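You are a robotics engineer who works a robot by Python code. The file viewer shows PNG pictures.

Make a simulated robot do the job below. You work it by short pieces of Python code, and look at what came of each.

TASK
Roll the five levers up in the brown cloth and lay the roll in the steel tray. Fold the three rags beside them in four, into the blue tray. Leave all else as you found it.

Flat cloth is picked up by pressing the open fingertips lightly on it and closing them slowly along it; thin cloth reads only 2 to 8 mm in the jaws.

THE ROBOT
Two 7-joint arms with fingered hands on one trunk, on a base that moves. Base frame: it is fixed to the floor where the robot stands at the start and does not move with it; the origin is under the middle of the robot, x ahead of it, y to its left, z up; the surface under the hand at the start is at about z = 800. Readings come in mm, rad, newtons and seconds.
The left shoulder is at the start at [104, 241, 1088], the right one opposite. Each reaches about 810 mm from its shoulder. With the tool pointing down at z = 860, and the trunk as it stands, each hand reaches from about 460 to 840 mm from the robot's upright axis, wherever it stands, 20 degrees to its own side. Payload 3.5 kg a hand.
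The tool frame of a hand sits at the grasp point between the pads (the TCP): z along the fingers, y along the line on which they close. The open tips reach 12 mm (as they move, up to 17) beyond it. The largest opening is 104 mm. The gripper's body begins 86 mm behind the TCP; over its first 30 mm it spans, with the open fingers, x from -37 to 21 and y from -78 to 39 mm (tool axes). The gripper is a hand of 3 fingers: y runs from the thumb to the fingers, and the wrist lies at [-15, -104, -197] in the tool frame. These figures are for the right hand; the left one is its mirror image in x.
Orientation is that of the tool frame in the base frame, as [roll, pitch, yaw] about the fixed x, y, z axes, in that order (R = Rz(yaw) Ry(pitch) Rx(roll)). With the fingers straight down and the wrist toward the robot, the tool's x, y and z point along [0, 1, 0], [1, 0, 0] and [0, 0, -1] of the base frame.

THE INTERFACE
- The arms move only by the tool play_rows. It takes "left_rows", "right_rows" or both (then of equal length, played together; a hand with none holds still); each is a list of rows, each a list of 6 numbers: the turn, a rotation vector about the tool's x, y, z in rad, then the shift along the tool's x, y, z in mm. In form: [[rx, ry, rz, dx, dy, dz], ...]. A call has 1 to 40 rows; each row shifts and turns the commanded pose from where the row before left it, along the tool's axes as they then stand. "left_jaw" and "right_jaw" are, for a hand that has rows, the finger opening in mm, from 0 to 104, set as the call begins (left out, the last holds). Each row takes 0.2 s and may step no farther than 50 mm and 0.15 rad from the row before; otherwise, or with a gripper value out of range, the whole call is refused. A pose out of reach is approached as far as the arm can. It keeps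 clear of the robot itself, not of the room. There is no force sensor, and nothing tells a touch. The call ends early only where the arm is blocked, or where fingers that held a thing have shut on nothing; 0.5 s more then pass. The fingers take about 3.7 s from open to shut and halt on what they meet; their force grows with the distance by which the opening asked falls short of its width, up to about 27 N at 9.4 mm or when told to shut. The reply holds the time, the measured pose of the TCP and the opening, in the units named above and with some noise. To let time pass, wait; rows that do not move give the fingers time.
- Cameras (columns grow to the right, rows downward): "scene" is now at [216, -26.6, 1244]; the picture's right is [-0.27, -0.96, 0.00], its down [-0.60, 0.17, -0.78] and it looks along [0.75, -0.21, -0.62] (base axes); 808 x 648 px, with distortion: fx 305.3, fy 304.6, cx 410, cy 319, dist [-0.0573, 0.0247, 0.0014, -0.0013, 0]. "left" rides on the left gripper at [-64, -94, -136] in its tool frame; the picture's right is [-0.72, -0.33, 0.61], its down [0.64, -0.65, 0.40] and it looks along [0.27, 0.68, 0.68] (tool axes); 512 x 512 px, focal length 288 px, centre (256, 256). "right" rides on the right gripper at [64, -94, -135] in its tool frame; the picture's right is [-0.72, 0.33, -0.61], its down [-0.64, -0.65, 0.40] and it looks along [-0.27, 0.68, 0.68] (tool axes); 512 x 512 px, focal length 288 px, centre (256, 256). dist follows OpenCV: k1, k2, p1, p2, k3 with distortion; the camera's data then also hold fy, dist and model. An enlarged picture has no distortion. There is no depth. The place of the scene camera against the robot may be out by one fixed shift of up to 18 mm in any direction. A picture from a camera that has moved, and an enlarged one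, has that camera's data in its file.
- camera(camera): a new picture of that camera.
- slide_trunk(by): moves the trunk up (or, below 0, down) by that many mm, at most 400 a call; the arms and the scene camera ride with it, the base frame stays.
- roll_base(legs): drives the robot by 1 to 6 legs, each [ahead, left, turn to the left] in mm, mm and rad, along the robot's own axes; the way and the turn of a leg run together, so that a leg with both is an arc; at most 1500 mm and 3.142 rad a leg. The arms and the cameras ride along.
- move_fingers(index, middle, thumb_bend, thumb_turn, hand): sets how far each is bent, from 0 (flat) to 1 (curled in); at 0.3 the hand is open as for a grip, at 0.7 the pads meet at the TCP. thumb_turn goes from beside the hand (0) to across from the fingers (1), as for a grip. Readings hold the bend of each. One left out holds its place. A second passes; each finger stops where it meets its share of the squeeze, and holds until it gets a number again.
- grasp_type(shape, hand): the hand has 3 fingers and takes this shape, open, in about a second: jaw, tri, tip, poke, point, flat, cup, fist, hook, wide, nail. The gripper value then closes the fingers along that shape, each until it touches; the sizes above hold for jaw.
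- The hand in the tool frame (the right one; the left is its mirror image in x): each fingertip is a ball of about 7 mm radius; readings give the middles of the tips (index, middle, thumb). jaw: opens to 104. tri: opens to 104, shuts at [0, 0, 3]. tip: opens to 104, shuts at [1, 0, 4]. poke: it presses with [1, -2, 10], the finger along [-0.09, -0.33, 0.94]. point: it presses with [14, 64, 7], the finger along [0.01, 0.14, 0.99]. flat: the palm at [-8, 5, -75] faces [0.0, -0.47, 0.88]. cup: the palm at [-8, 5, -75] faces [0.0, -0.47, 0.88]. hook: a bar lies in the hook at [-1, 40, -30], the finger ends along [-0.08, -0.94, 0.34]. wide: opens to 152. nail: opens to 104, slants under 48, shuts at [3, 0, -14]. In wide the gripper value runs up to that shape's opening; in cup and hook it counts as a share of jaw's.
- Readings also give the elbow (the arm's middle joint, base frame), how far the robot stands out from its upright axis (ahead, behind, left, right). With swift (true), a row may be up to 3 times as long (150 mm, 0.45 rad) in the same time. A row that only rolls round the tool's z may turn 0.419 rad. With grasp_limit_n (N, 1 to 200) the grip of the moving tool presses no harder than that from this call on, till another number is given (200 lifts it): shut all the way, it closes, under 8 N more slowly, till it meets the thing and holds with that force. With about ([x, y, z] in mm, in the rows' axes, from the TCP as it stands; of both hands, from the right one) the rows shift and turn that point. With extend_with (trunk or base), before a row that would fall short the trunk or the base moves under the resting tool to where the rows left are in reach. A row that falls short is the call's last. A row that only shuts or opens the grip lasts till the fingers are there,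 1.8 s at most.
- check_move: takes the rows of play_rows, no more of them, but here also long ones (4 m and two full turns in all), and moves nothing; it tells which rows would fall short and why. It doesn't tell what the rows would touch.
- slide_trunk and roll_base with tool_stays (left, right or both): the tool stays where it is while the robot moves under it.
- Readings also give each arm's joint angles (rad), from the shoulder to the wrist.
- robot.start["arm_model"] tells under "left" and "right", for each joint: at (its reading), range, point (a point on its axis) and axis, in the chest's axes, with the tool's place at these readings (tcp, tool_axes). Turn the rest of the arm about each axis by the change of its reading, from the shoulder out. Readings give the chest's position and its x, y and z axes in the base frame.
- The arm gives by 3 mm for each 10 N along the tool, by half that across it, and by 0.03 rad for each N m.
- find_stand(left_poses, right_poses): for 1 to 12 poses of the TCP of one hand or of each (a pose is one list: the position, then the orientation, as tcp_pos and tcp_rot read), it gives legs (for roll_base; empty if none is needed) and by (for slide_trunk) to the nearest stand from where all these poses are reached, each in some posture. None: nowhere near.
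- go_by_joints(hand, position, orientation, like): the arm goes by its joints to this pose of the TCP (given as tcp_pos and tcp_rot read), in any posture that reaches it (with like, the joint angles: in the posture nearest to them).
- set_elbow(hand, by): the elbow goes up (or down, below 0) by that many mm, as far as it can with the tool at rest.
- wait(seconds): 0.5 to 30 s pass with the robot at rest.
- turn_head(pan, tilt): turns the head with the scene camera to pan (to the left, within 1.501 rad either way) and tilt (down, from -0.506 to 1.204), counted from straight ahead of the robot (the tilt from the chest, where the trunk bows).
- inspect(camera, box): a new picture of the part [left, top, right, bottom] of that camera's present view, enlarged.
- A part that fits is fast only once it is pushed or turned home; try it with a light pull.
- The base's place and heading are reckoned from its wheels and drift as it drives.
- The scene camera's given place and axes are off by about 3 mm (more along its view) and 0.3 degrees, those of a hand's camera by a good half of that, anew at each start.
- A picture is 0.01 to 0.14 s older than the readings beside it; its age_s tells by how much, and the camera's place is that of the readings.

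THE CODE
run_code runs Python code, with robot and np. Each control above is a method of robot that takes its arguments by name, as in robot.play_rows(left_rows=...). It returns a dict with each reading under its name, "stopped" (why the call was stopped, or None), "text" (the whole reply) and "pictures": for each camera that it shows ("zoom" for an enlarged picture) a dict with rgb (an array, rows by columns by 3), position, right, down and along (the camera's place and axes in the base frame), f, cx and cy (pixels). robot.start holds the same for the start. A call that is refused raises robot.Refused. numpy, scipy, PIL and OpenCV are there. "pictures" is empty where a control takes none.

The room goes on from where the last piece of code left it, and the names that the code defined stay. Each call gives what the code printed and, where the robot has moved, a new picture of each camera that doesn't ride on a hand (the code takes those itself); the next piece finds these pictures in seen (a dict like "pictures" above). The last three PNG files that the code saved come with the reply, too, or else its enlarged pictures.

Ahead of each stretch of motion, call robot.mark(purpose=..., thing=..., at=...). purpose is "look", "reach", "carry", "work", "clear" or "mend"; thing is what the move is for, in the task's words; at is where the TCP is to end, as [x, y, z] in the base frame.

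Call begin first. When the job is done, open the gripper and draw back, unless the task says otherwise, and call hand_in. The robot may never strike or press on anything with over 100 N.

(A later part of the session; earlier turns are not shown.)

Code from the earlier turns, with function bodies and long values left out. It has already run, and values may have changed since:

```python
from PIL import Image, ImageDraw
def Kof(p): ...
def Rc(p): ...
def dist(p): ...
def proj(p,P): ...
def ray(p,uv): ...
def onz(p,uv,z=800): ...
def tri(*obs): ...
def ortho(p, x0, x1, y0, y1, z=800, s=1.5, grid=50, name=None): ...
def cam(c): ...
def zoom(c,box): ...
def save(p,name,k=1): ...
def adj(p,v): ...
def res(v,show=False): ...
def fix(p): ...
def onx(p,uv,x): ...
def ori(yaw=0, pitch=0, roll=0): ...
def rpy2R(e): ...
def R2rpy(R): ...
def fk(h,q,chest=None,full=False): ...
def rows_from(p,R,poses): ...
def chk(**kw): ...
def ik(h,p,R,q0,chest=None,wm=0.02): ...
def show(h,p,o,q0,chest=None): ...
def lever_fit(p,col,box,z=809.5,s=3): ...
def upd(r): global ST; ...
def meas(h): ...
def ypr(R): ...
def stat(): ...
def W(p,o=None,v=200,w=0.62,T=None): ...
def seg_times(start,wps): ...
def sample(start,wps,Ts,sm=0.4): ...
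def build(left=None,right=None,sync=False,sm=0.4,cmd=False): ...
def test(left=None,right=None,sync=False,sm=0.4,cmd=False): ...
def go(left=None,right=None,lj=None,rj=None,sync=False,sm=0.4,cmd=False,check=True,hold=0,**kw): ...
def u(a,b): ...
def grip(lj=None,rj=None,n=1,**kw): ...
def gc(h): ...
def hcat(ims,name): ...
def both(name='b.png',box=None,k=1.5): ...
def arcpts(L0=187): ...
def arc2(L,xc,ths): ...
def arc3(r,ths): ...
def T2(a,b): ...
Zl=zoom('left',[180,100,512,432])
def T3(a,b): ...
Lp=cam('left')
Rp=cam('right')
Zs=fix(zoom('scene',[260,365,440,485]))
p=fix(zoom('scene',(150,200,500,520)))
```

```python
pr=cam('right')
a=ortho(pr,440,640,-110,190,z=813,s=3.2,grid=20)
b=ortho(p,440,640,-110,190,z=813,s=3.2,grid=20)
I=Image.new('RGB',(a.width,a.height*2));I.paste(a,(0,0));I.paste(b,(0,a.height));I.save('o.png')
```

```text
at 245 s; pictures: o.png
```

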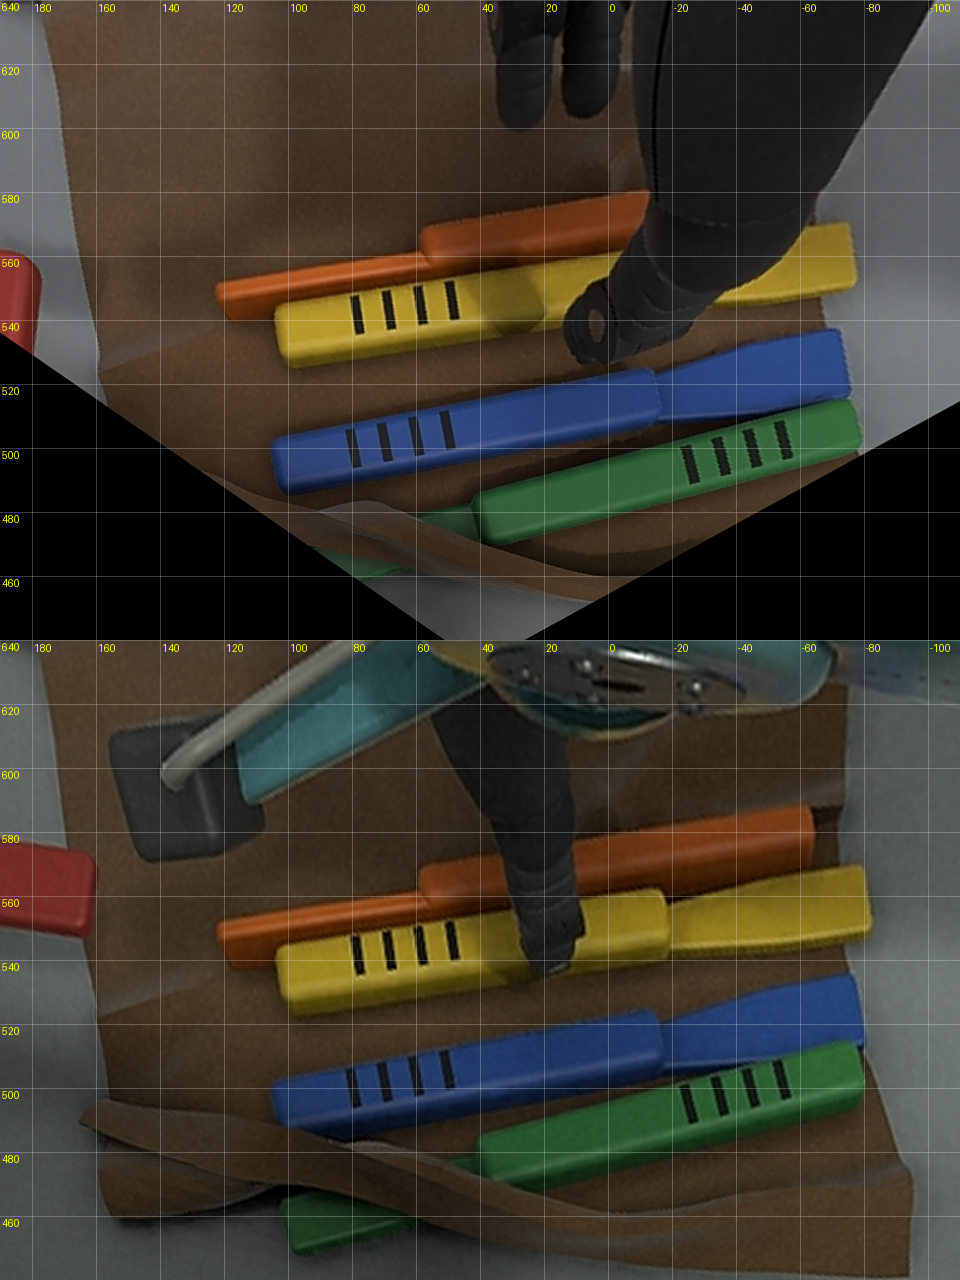

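```python
robot.mark(purpose='mend',thing='yellow and orange levers',at=[556,21,815])
go(right=[W((556.5,21,830),(9,0),v=80),W((556,21,815),(9,0),v=45)],rj=38)
go(right=[W((555,21,815),(9,0),T=0.4)],rj=0,cmd=True,grasp_limit_n=7,hold=1)
print(gc('right'))
both('b.png',(130,200,370,440))
```

```text
right at [555.9  21.6 814.9] [ 9.  -0.1  0. ] err [-0.1  0.6 -0.1] w 37.0 tips [[6.3, 25.4, 3.6], [-11.4, 26.0, 3.7], [0.1, -25.9, 3.0]]
["right joints allow a turn about the tool's z of: [1.571, -2.269]"]
right at [554.9  21.6 815.3] [ 9.  -0.2 -0.1] err [-0.1  0.6  0.3] w 27.5 tips [[5.9, 18.3, 4.2], [-11.3, 19.7, 3.6], [-0.1, -23.8, 2.3]]
["right joints allow a turn about the tool's z of: [1.571, -2.269]"]
(np.float64(-2.4000000000000004), np.float64(28.799999999999997))
at 253 s; pictures: scene, b.png
```

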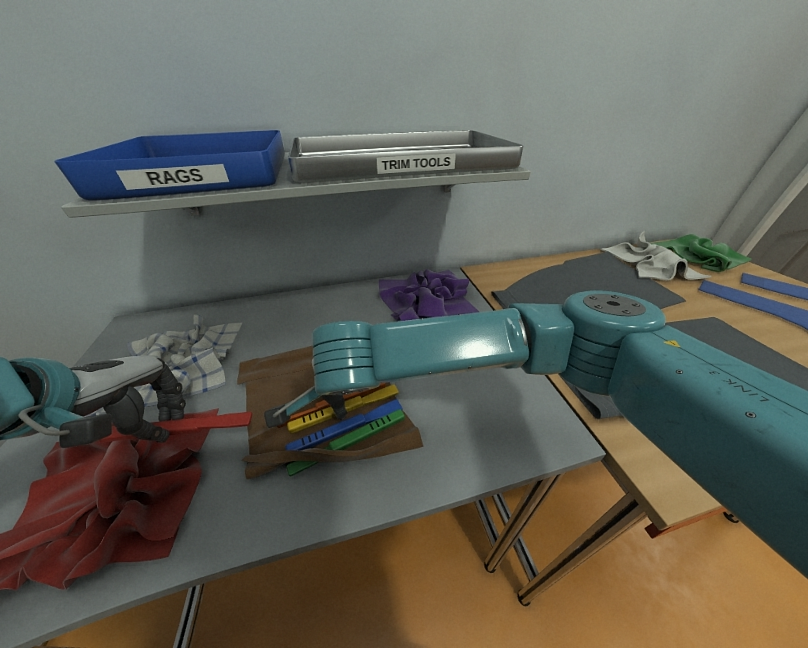

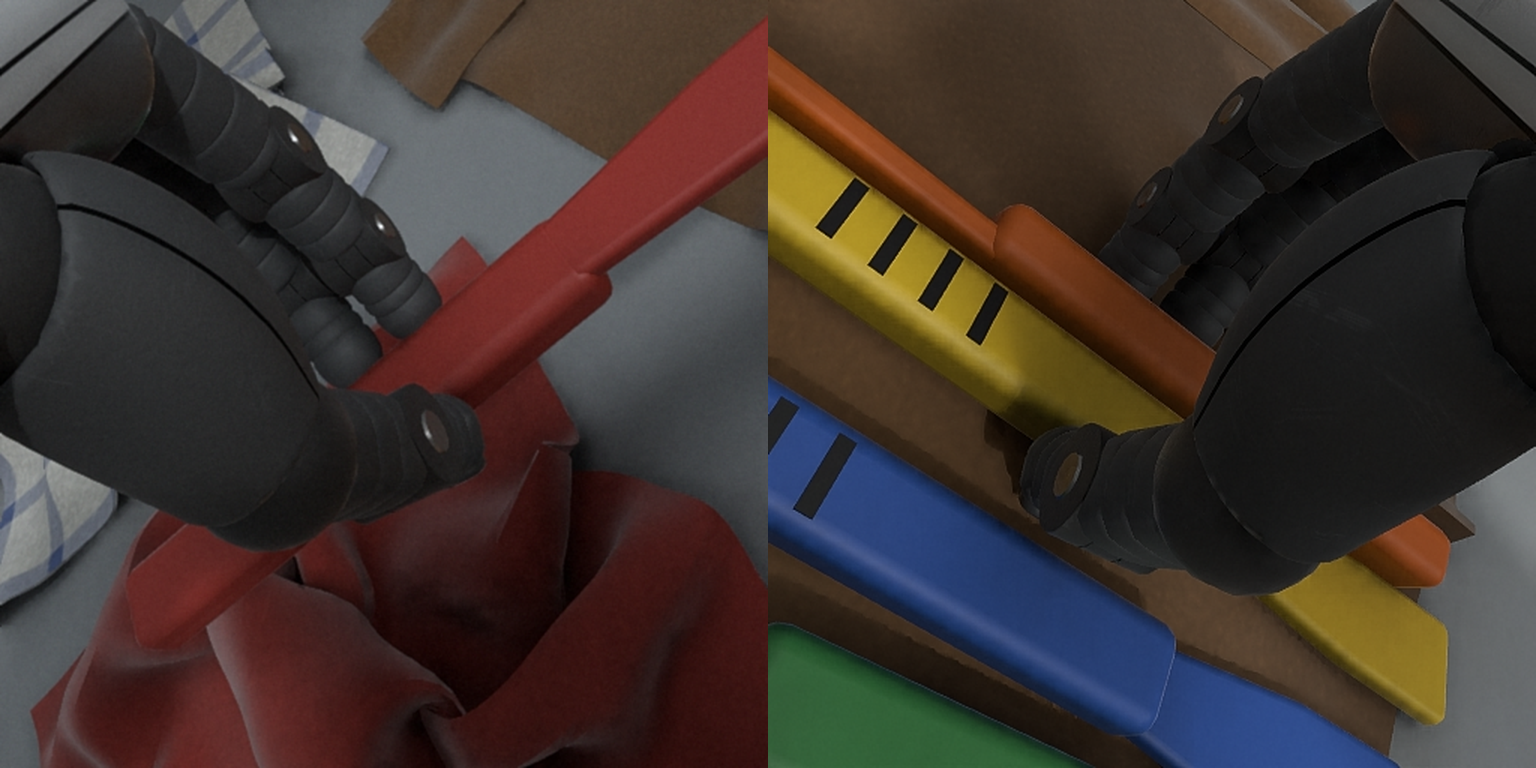

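```python
robot.mark(purpose='mend',thing='yellow and orange levers',at=[578,50,815.5])
go(right=[W((557,24,823),(9,0),v=45),W((576,47,823),(5.3,0),v=70),W((578,50,815.5),(5,0),v=35)],cmd=True)
grip(rj=37)
robot.mark(purpose='mend',thing='blue lever',at=[508,53,815])
go(right=[W((578,50,842),(5,0),v=90),W((520,53,842),(10,0),v=130),W((509,53,830),(11,0),v=70)],cmd=True)
grip(rj=27)
pr=cam('right');p=fix(zoom('scene',(200,300,450,500)))
a=ortho(pr,440,640,-110,190,z=813,s=3.2,grid=20)
b=ortho(p,440,640,-110,190,z=813,s=3.2,grid=20)
I=Image.new('RGB',(a.width,a.height*2));I.paste(a,(0,0));I.paste(b,(0,a.height));I.save('o.png')
both('b.png')
```

```text
right at [577.9  50.3 815.9] [ 5.  -0.2  0.1] err [-0.1  0.3  0.4] w 26.6 tips [[5.9, 18.3, 4.2], [-11.3, 19.7, 3.6], [-0.1, -23.8, 2.3]]
["right joints allow a turn about the tool's z of: [1.222, -1.92]"]
right grip w 36.7 at [577.8  50.1 815.6] tips [[6.5, 26.3, 3.2], [-11.3, 25.1, 4.0], [-0.3, -27.1, 3.5]] t 256.9
right at [508.3  53.4 829.8] [11.  0. -0.] err [-0.7  0.4 -0.2] w 37.0 tips [[6.5, 26.3, 3.2], [-11.3, 25.1, 4.0], [-0.3, -27.1, 3.5]]
["right joints allow a turn about the tool's z of: [1.571, -2.618]"]
right grip w 25.7 at [508.7  53.2 829.9] tips [[5.6, 19.2, 2.9], [-11.4, 20.5, 3.9], [-0.6, -20.7, 4.2]] t 259.8
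at 260 s; pictures: scene, o.png, b.png
```

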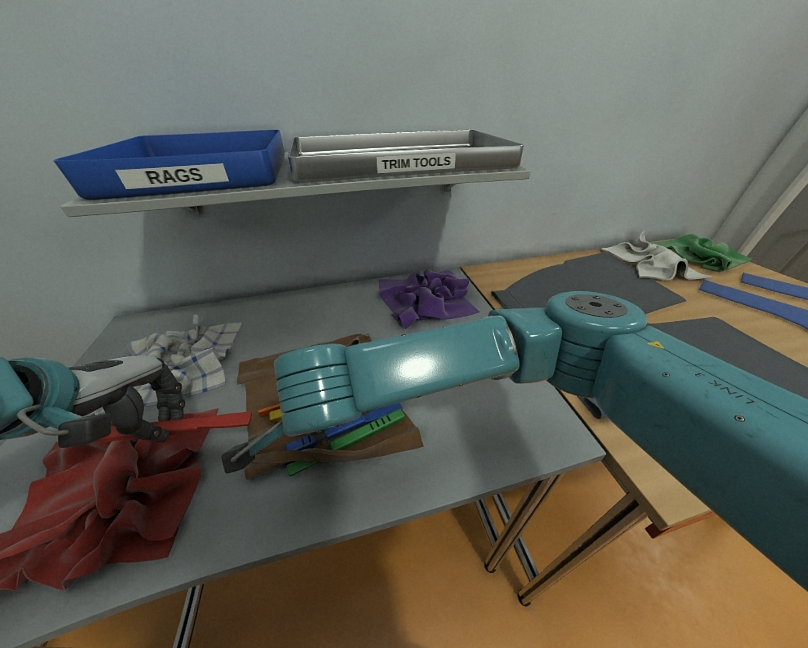

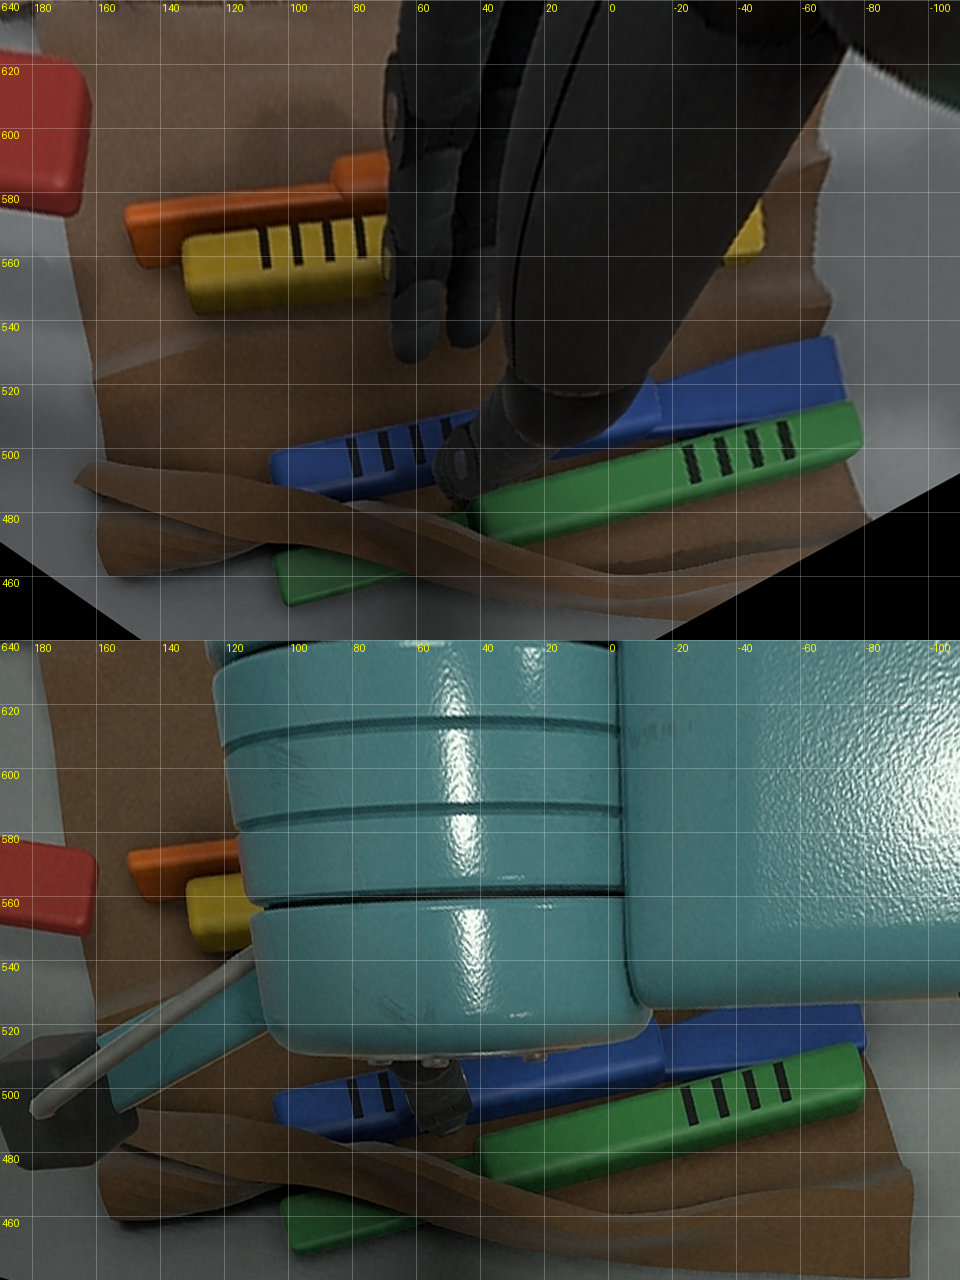

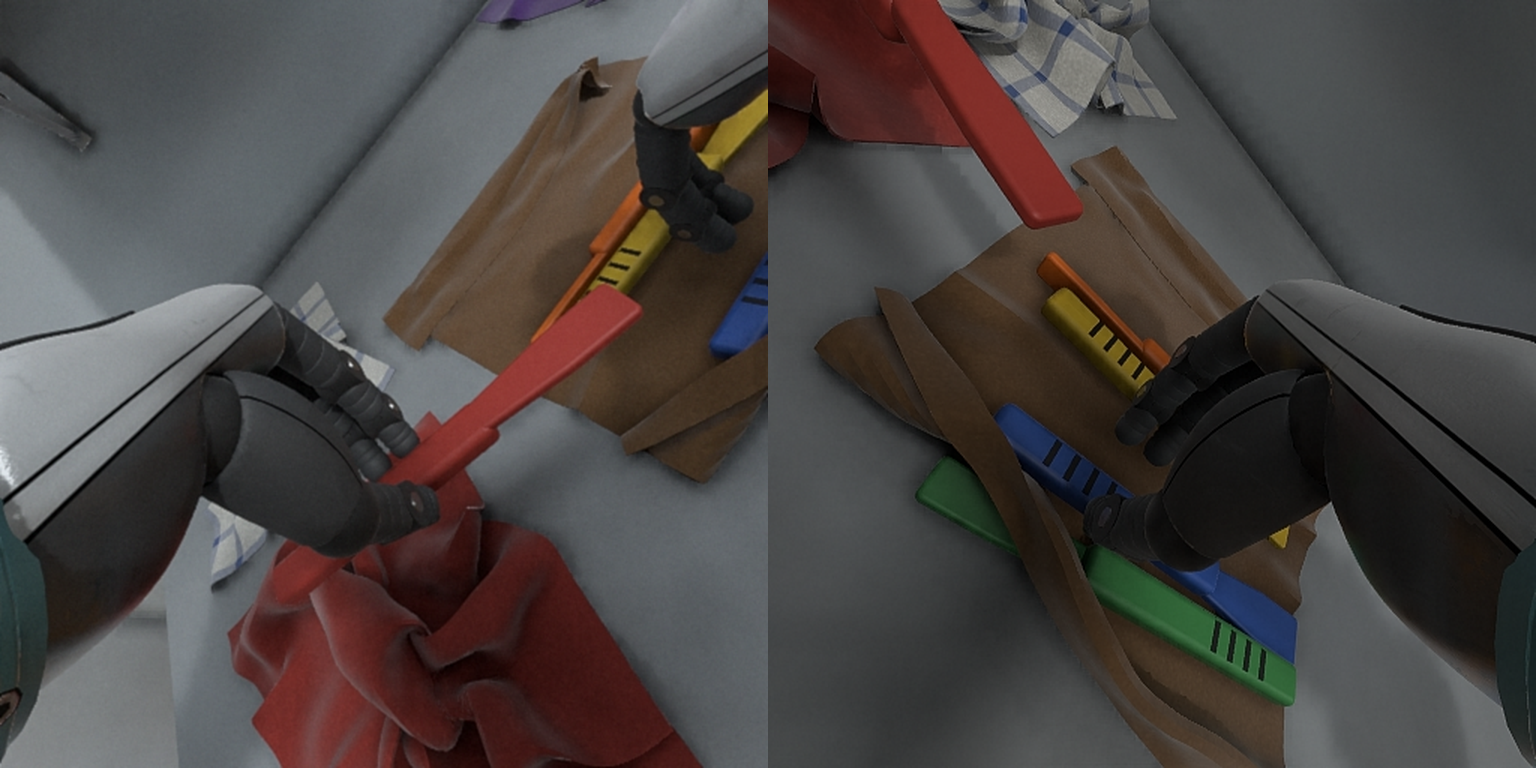

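```python
robot.mark(purpose='mend',thing='blue lever',at=[507,55,815.5])
go(right=[W((507.5,55,815.5),(11,0),v=45)],cmd=True)
go(right=[W((505.5,54.6,815.5),(11,0),T=0.4)],rj=0,cmd=True,grasp_limit_n=10,hold=1)
print(gc('right'))
both('b.png',(130,200,370,440))
```

```text
right at [507.4  55.3 815.3] [11.  -0.1  0. ] err [-0.1  0.3 -0.2] w 27.1 tips [[5.6, 19.2, 2.9], [-11.4, 20.5, 3.9], [-0.5, -20.7, 3.1]]
["right joints allow a turn about the tool's z of: [1.571, -2.618]"]
right at [505.7  55.6 815.3] [11.  -0.1  0. ] err [ 0.2  1.  -0.2] w 13.0 tips [[6.7, 14.5, 3.3], [-11.6, 14.3, 3.8], [0.4, -14.4, 3.4]]
["right joints allow a turn about the tool's z of: [1.571, -2.618]"]
(np.float64(0.0), np.float64(14.8))
at 263 s; pictures: scene, b.png
```

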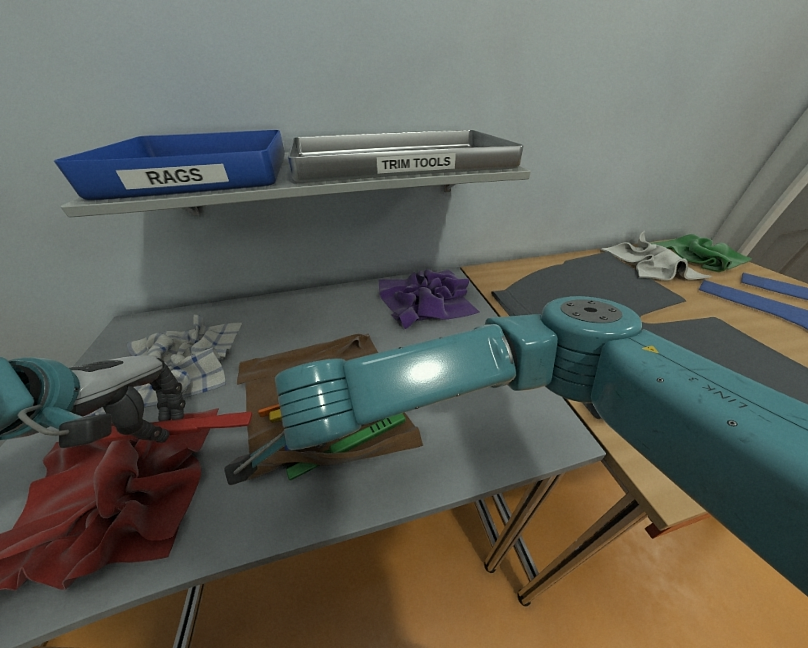

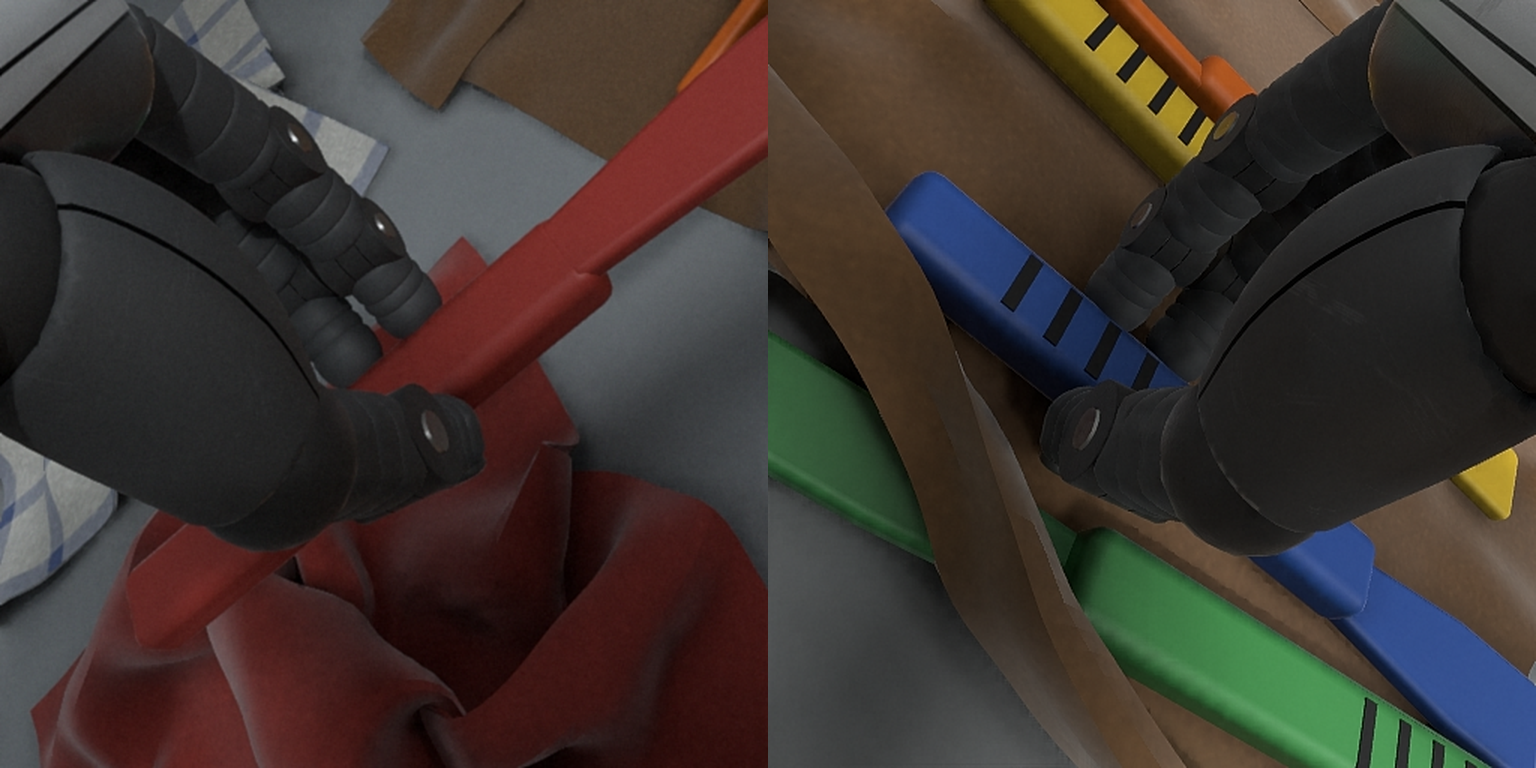

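```python
stat()
both('b.png')
pr=cam('right')
save(zoom('right',(100,150,512,512)),'z.png',1)
```

```text
left [519.9 234.6 895. ] [-10.1   0.2  -0.2] w 10.6 tips [[-4.5, 11.6, 4.2], [11.8, 10.9, 4.2], [0.2, -16.2, 2.8]] q [1.494, 1.093, -1.189, 2.196, 1.007, -1.323, 0.916] elb [262.0, 496.0, 1048.1]
right [505.7  55.6 815.3] [11.  -0.1  0. ] w 13.0 tips [[6.7, 14.5, 3.3], [-11.6, 14.3, 3.8], [0.4, -14.4, 3.4]] q [1.574, 0.155, -1.58, 1.799, 0.693, -1.508, 1.47] elb [398.0, -259.0, 1017.0]
t 263.2 base [1.8, -1.3, 0.0] chest [85.1, -0.0, 1092.4] [0.9717, 0.0, -0.2362] trunk [-186.0, 568.0]
at 263 s; pictures: b.png, z.png
```

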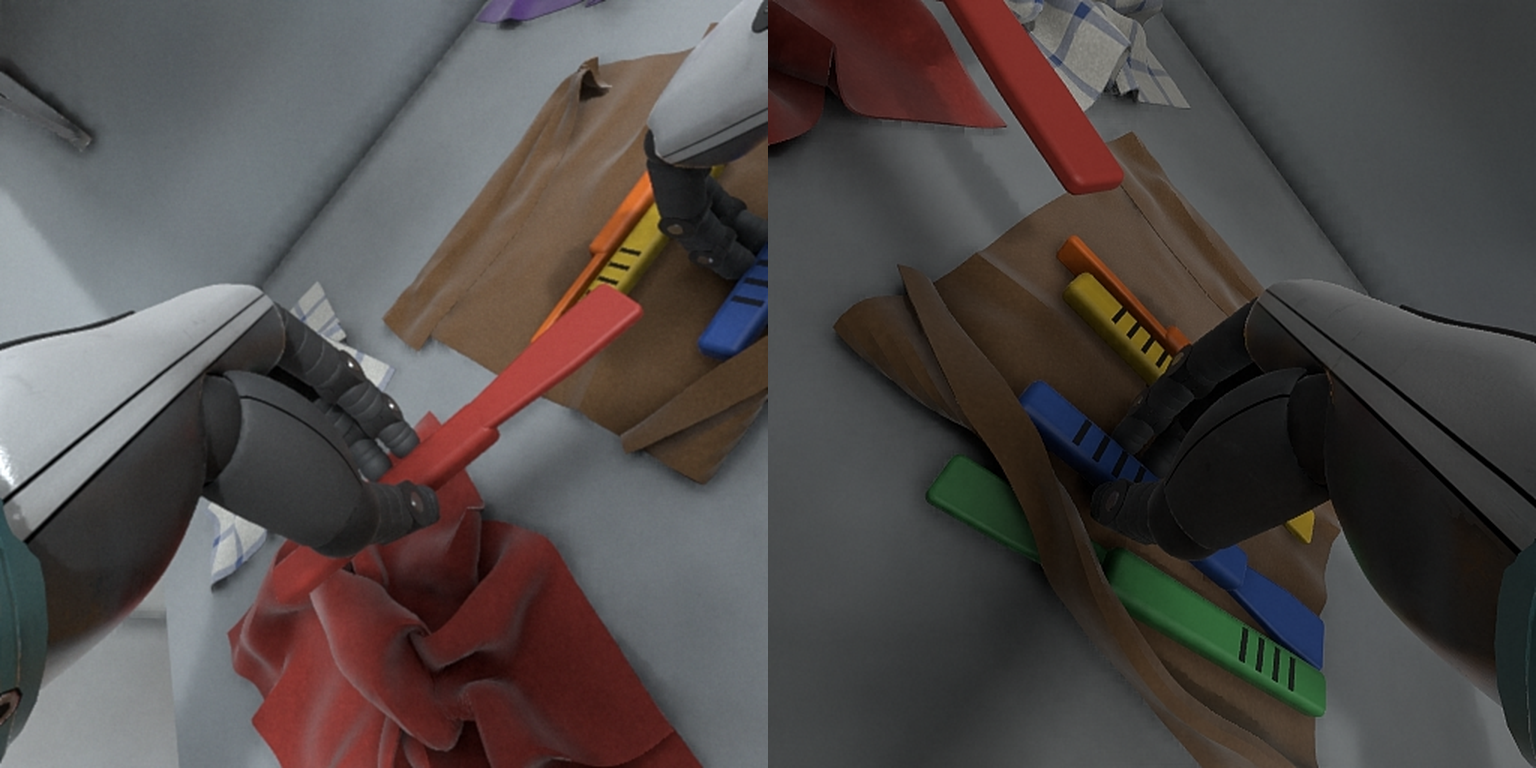

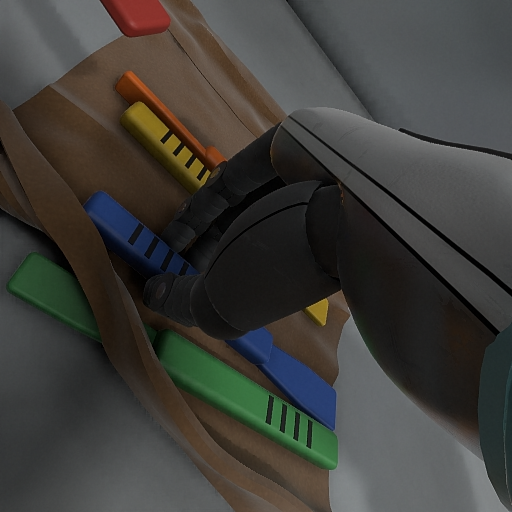

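```python
robot.mark(purpose='mend',thing='blue lever',at=[529,88,815.5])
go(right=[W((516,60,818),(12,0),v=45),W((527,84,820),(6,0),v=55),W((529,88,815.7),(5,0),v=30)],cmd=True)
go(right=[W((528,88,815.7),(5,0),T=0.4)],rj=24,cmd=True)
robot.mark(purpose='mend',thing='green lever',at=[490,-25,860])
go(right=[W((528,88,842),(5,0),v=90),W((505,10,862),(12,0),v=170),W((492,-30,862),(16,0),v=120)],cmd=True)
pr=cam('right');p=fix(zoom('scene',(200,300,450,500)))
a=ortho(pr,440,640,-110,190,z=813,s=3.2,grid=20)
b=ortho(p,440,640,-110,190,z=813,s=3.2,grid=20)
I=Image.new('RGB',(a.width,a.height*2));I.paste(a,(0,0));I.paste(b,(0,a.height));I.save('o.png')
both('b.png')
```

```text
right at [528.5  89.1 816.2] [ 5.  -0.   0.1] err [-0.5  1.1  0.5] w 12.8 tips [[6.7, 14.5, 3.3], [-11.8, 13.3, 4.0], [-0.2, -15.8, 2.2]]
["right joints allow a turn about the tool's z of: [1.047, -2.269]"]
right at [527.2  88.2 816. ] [ 5.  -0.   0.2] err [-0.8  0.2  0.3] w 23.3 tips [[6.6, 19.0, 3.5], [-12.1, 19.1, 4.4], [0.0, -19.2, 3.5]]
["right joints allow a turn about the tool's z of: [1.047, -2.269]"]
right at [491.8 -29.4 861.4] [16.  -0.2  0.2] err [-0.2  0.6 -0.6] w 23.3 tips [[6.6, 19.0, 3.5], [-11.7, 18.6, 4.4], [0.0, -19.2, 3.5]]
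["right joints allow a turn about the tool's z of: [1.92, -3.84]"]
at 269 s; pictures: scene, o.png, b.png
```

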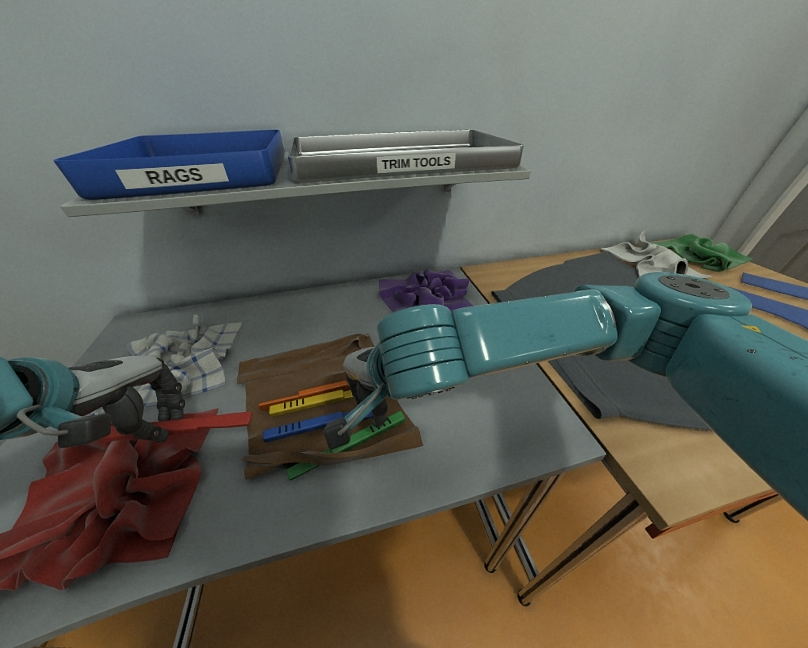

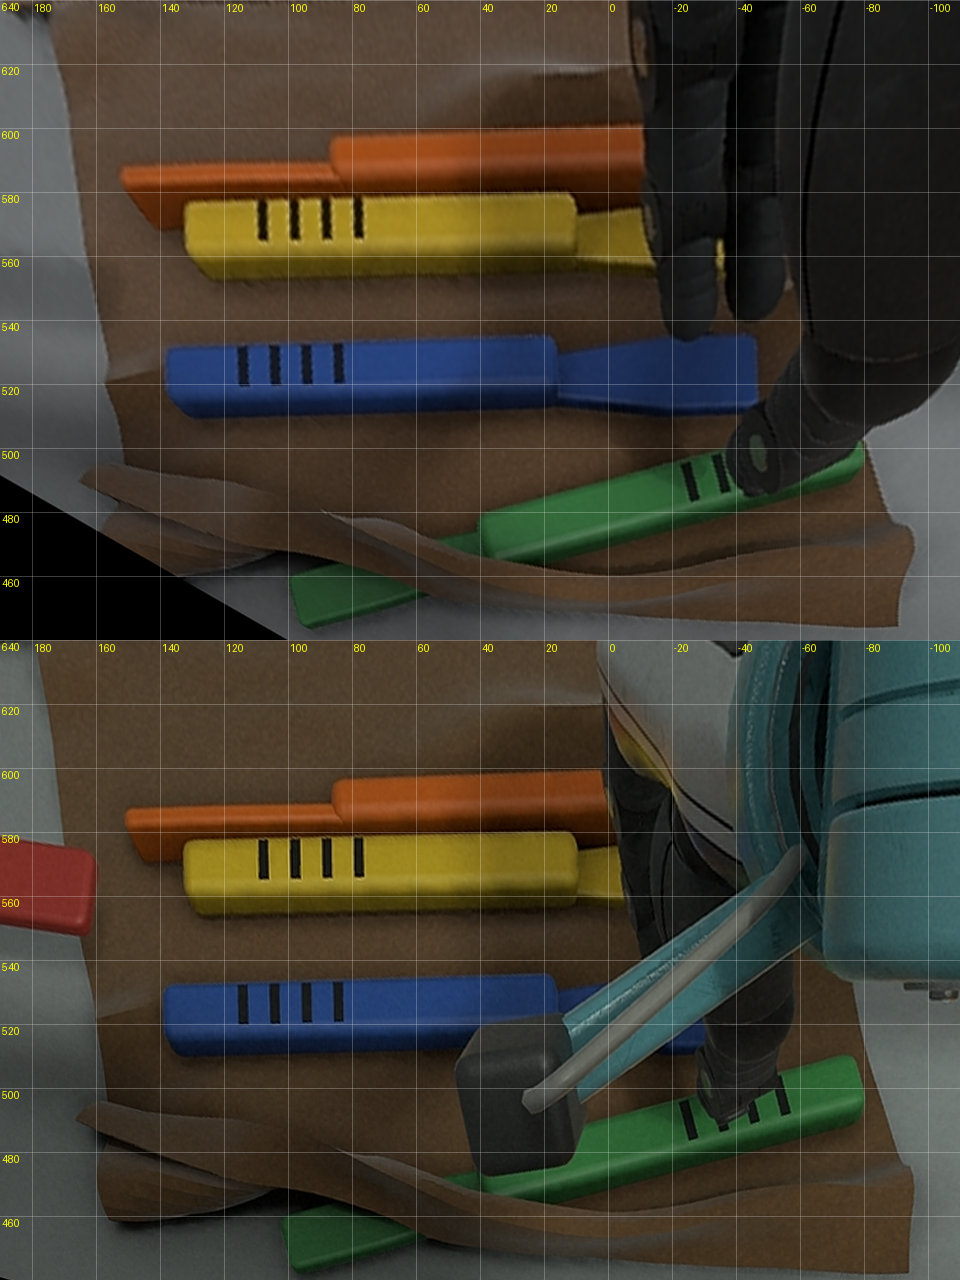

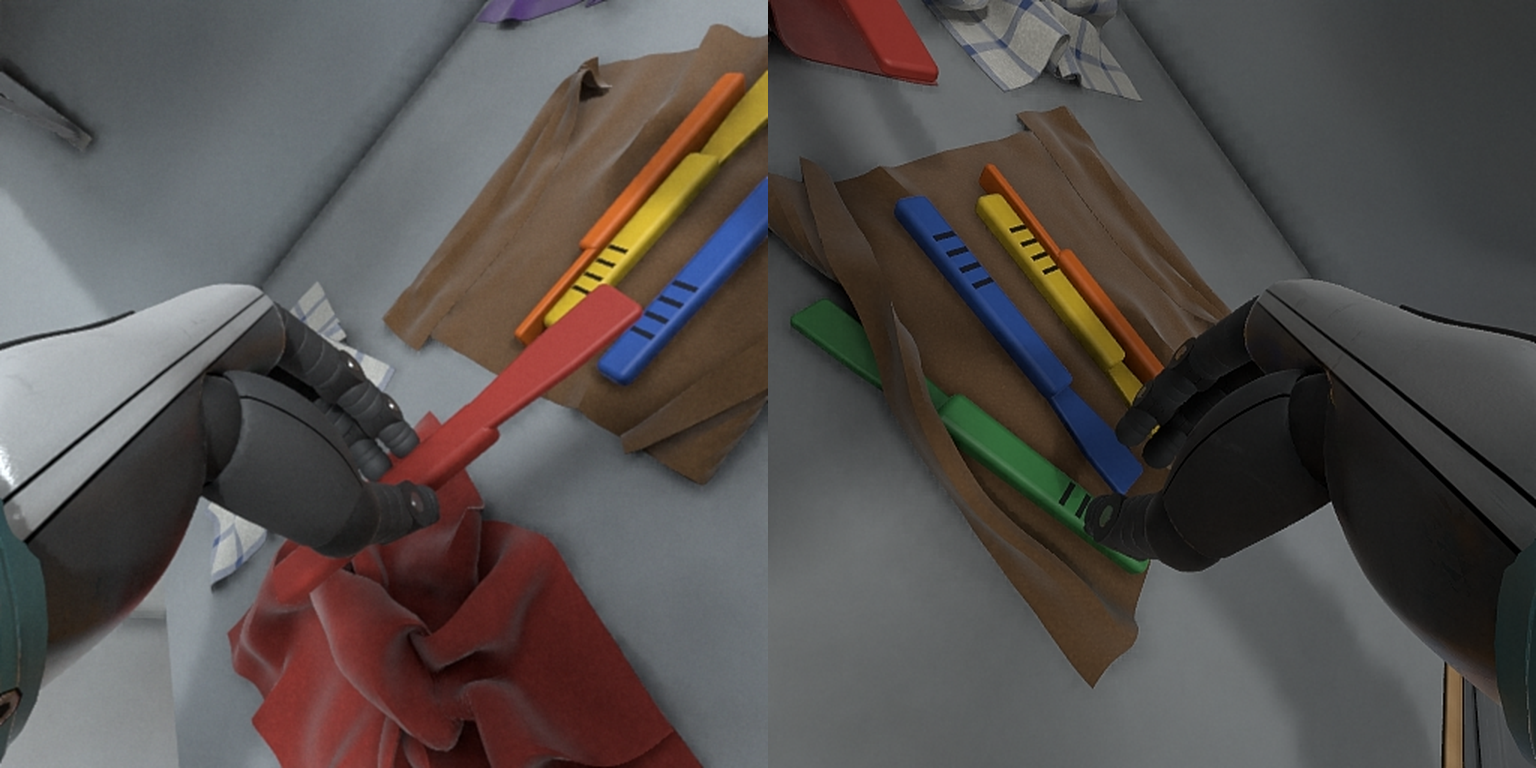

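```python
robot.mark(purpose='mend',thing='green lever',at=[486,-5,815])
go(right=[W((486.5,-5,835),(14,0),v=110),W((486,-5,815),(14,0),v=50)],rj=26,cmd=True)
grip(rj=0,grasp_limit_n=12)
print(gc('right'))
d=np.array([np.sin(np.radians(14)),-np.cos(np.radians(14)),0])
P0=np.array([486,-5,815.])
robot.mark(purpose='mend',thing='green lever',at=list(P0+35*d))
go(right=[W(P0+5*d+[0,0,1],(14,0),v=30),W(P0+35*d+[-4,0,1.5],(13,0),v=45)],cmd=True)
pr=cam('right');p=fix(zoom('scene',(200,300,450,500)))
a=ortho(pr,420,620,-130,190,z=808,s=3.,grid=20)
b=ortho(p,420,620,-130,190,z=808,s=3.,grid=20)
I=Image.new('RGB',(a.width,a.height*2));I.paste(a,(0,0));I.paste(b,(0,a.height));I.save('o.png')
both('b.png')
```

```text
right at [484.8  -4.3 814.5] [14.2 -0.3  0.1] err [-1.2  0.7 -0.5] w 24.9 tips [[5.8, 20.1, 3.9], [-10.7, 20.0, 3.8], [0.0, -21.1, 3.3]]
["right joints allow a turn about the tool's z of: [1.745, -3.84]"]
right grip w 11.9 at [484.9  -4.3 814.6] tips [[5.9, 13.1, 3.8], [-10.8, 13.6, 4.1], [-0.2, -15.5, 2.7]] t 271.8
(np.float64(-1.0750000000000002), np.float64(14.850000000000001))
right at [489.8 -38.4 815.8] [13.2 -0.2  0.2] err [-0.7  0.6 -0.7] w 11.9 tips [[6.7, 13.0, 4.1], [-11.4, 12.8, 4.0], [-0.2, -15.5, 2.7]]
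["right joints allow a turn about the tool's z of: [1.745, -4.014]"]
at 274 s; pictures: scene, o.png, b.png
```

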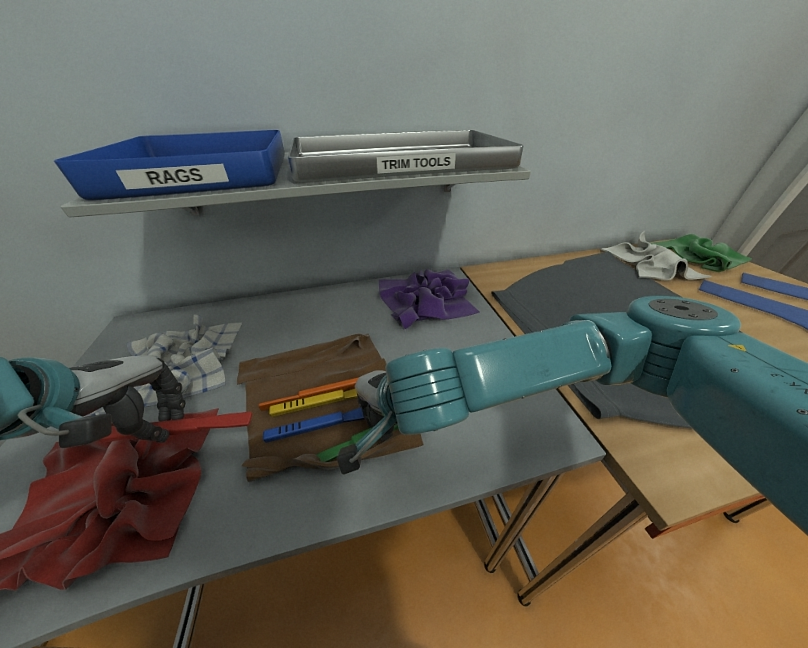

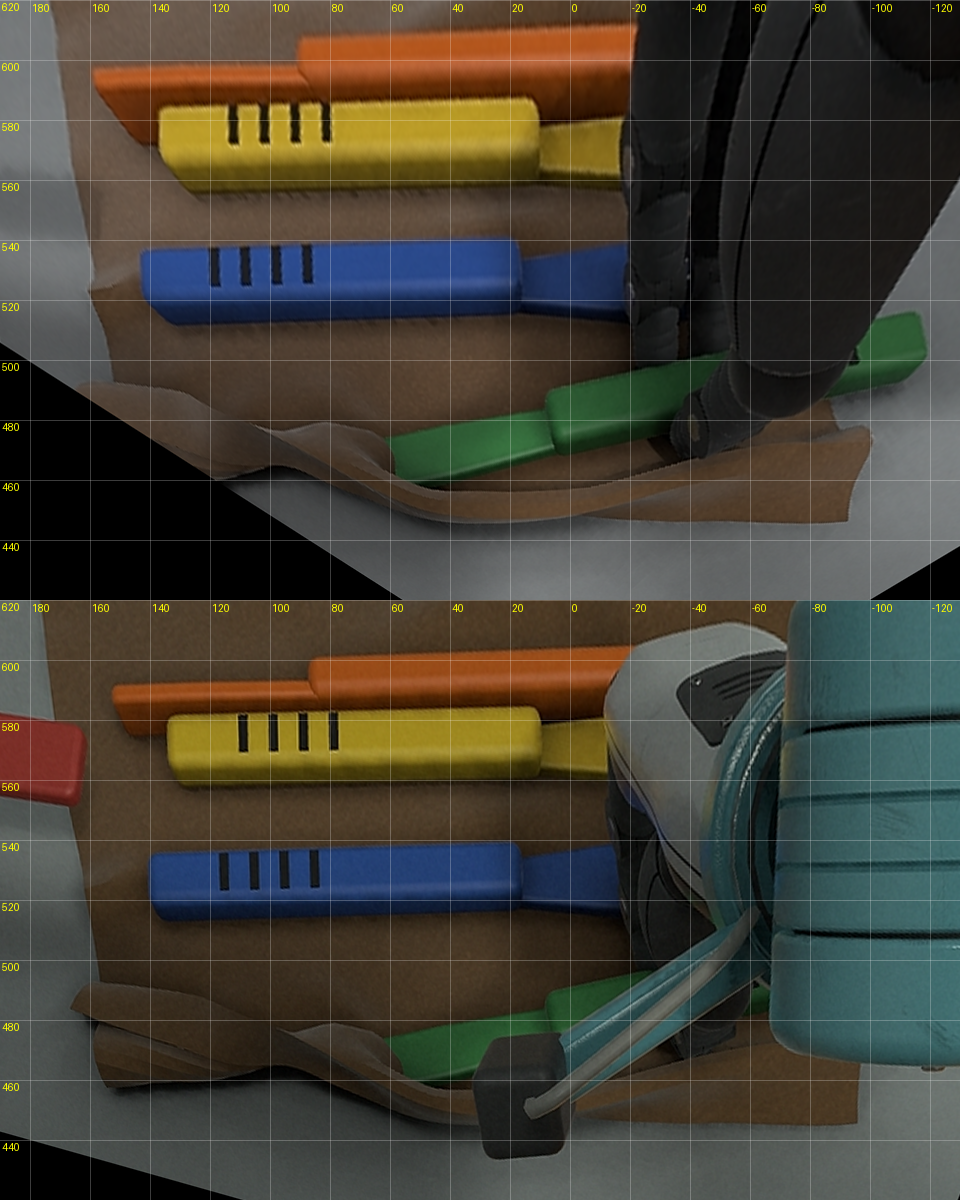

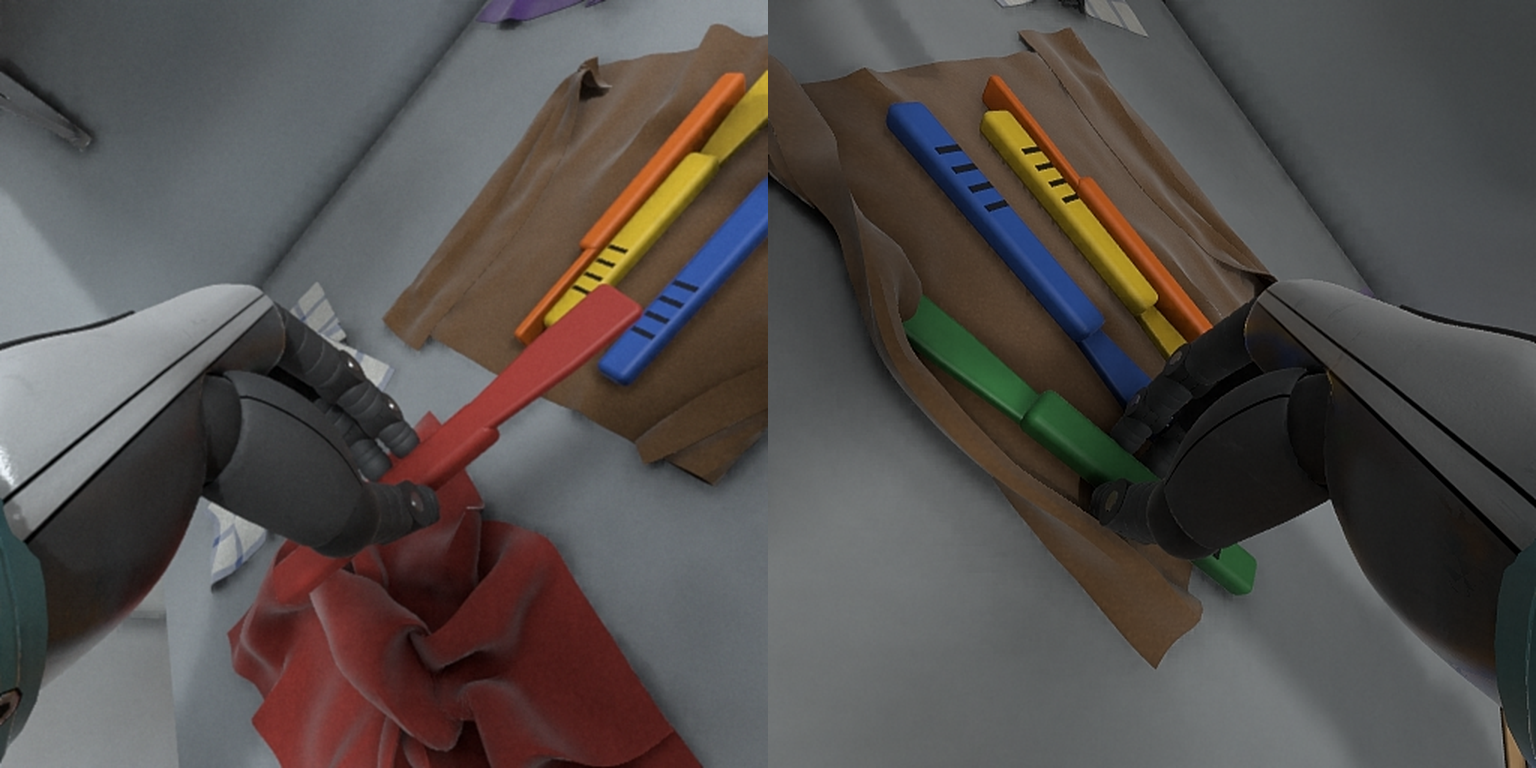

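```python
robot.mark(purpose='mend',thing='green and red levers',at=[573.5,55,845])
go(right=[W((498,-72,817),(12,0),v=60),W((508,-150,850),(8,0),v=150)],
   left=[W((525,230,895),(-9,0),T=0.8),W((568,90,875),(0,0),v=150),W((573.5,55,848),(1.3,0),v=80)],cmd=True)
pl=cam('left');p=fix(zoom('scene',(200,300,450,500)))
a=ortho(pl,420,620,-130,190,z=813,s=3.,grid=20)
b=ortho(pl,420,620,-130,190,z=846.5,s=3.,grid=20)
I=Image.new('RGB',(a.width,a.height*2));I.paste(a,(0,0));I.paste(b,(0,a.height));I.save('o.png')
both('b.png')
```

```text
left at [574.   55.1 848.4] [1.2 0.4 0. ] err [0.5 0.1 0.4] w 10.6 tips [[-4.5, 11.6, 4.2], [11.8, 10.9, 4.2], [0.2, -16.2, 2.8]]
right at [ 506.9 -149.5  849.2] [ 8.1 -0.1  0.1] err [-1.1  0.5 -0.8] w 11.9 tips [[6.7, 13.0, 4.1], [-11.4, 12.8, 4.0], [-0.2, -15.5, 2.7]]
["left joints allow a turn about the tool's z of: [2.443, -2.094]", "right joints allow a turn about the tool's z of: [1.92, -3.84]"]
at 277 s; pictures: scene, o.png, b.png
```

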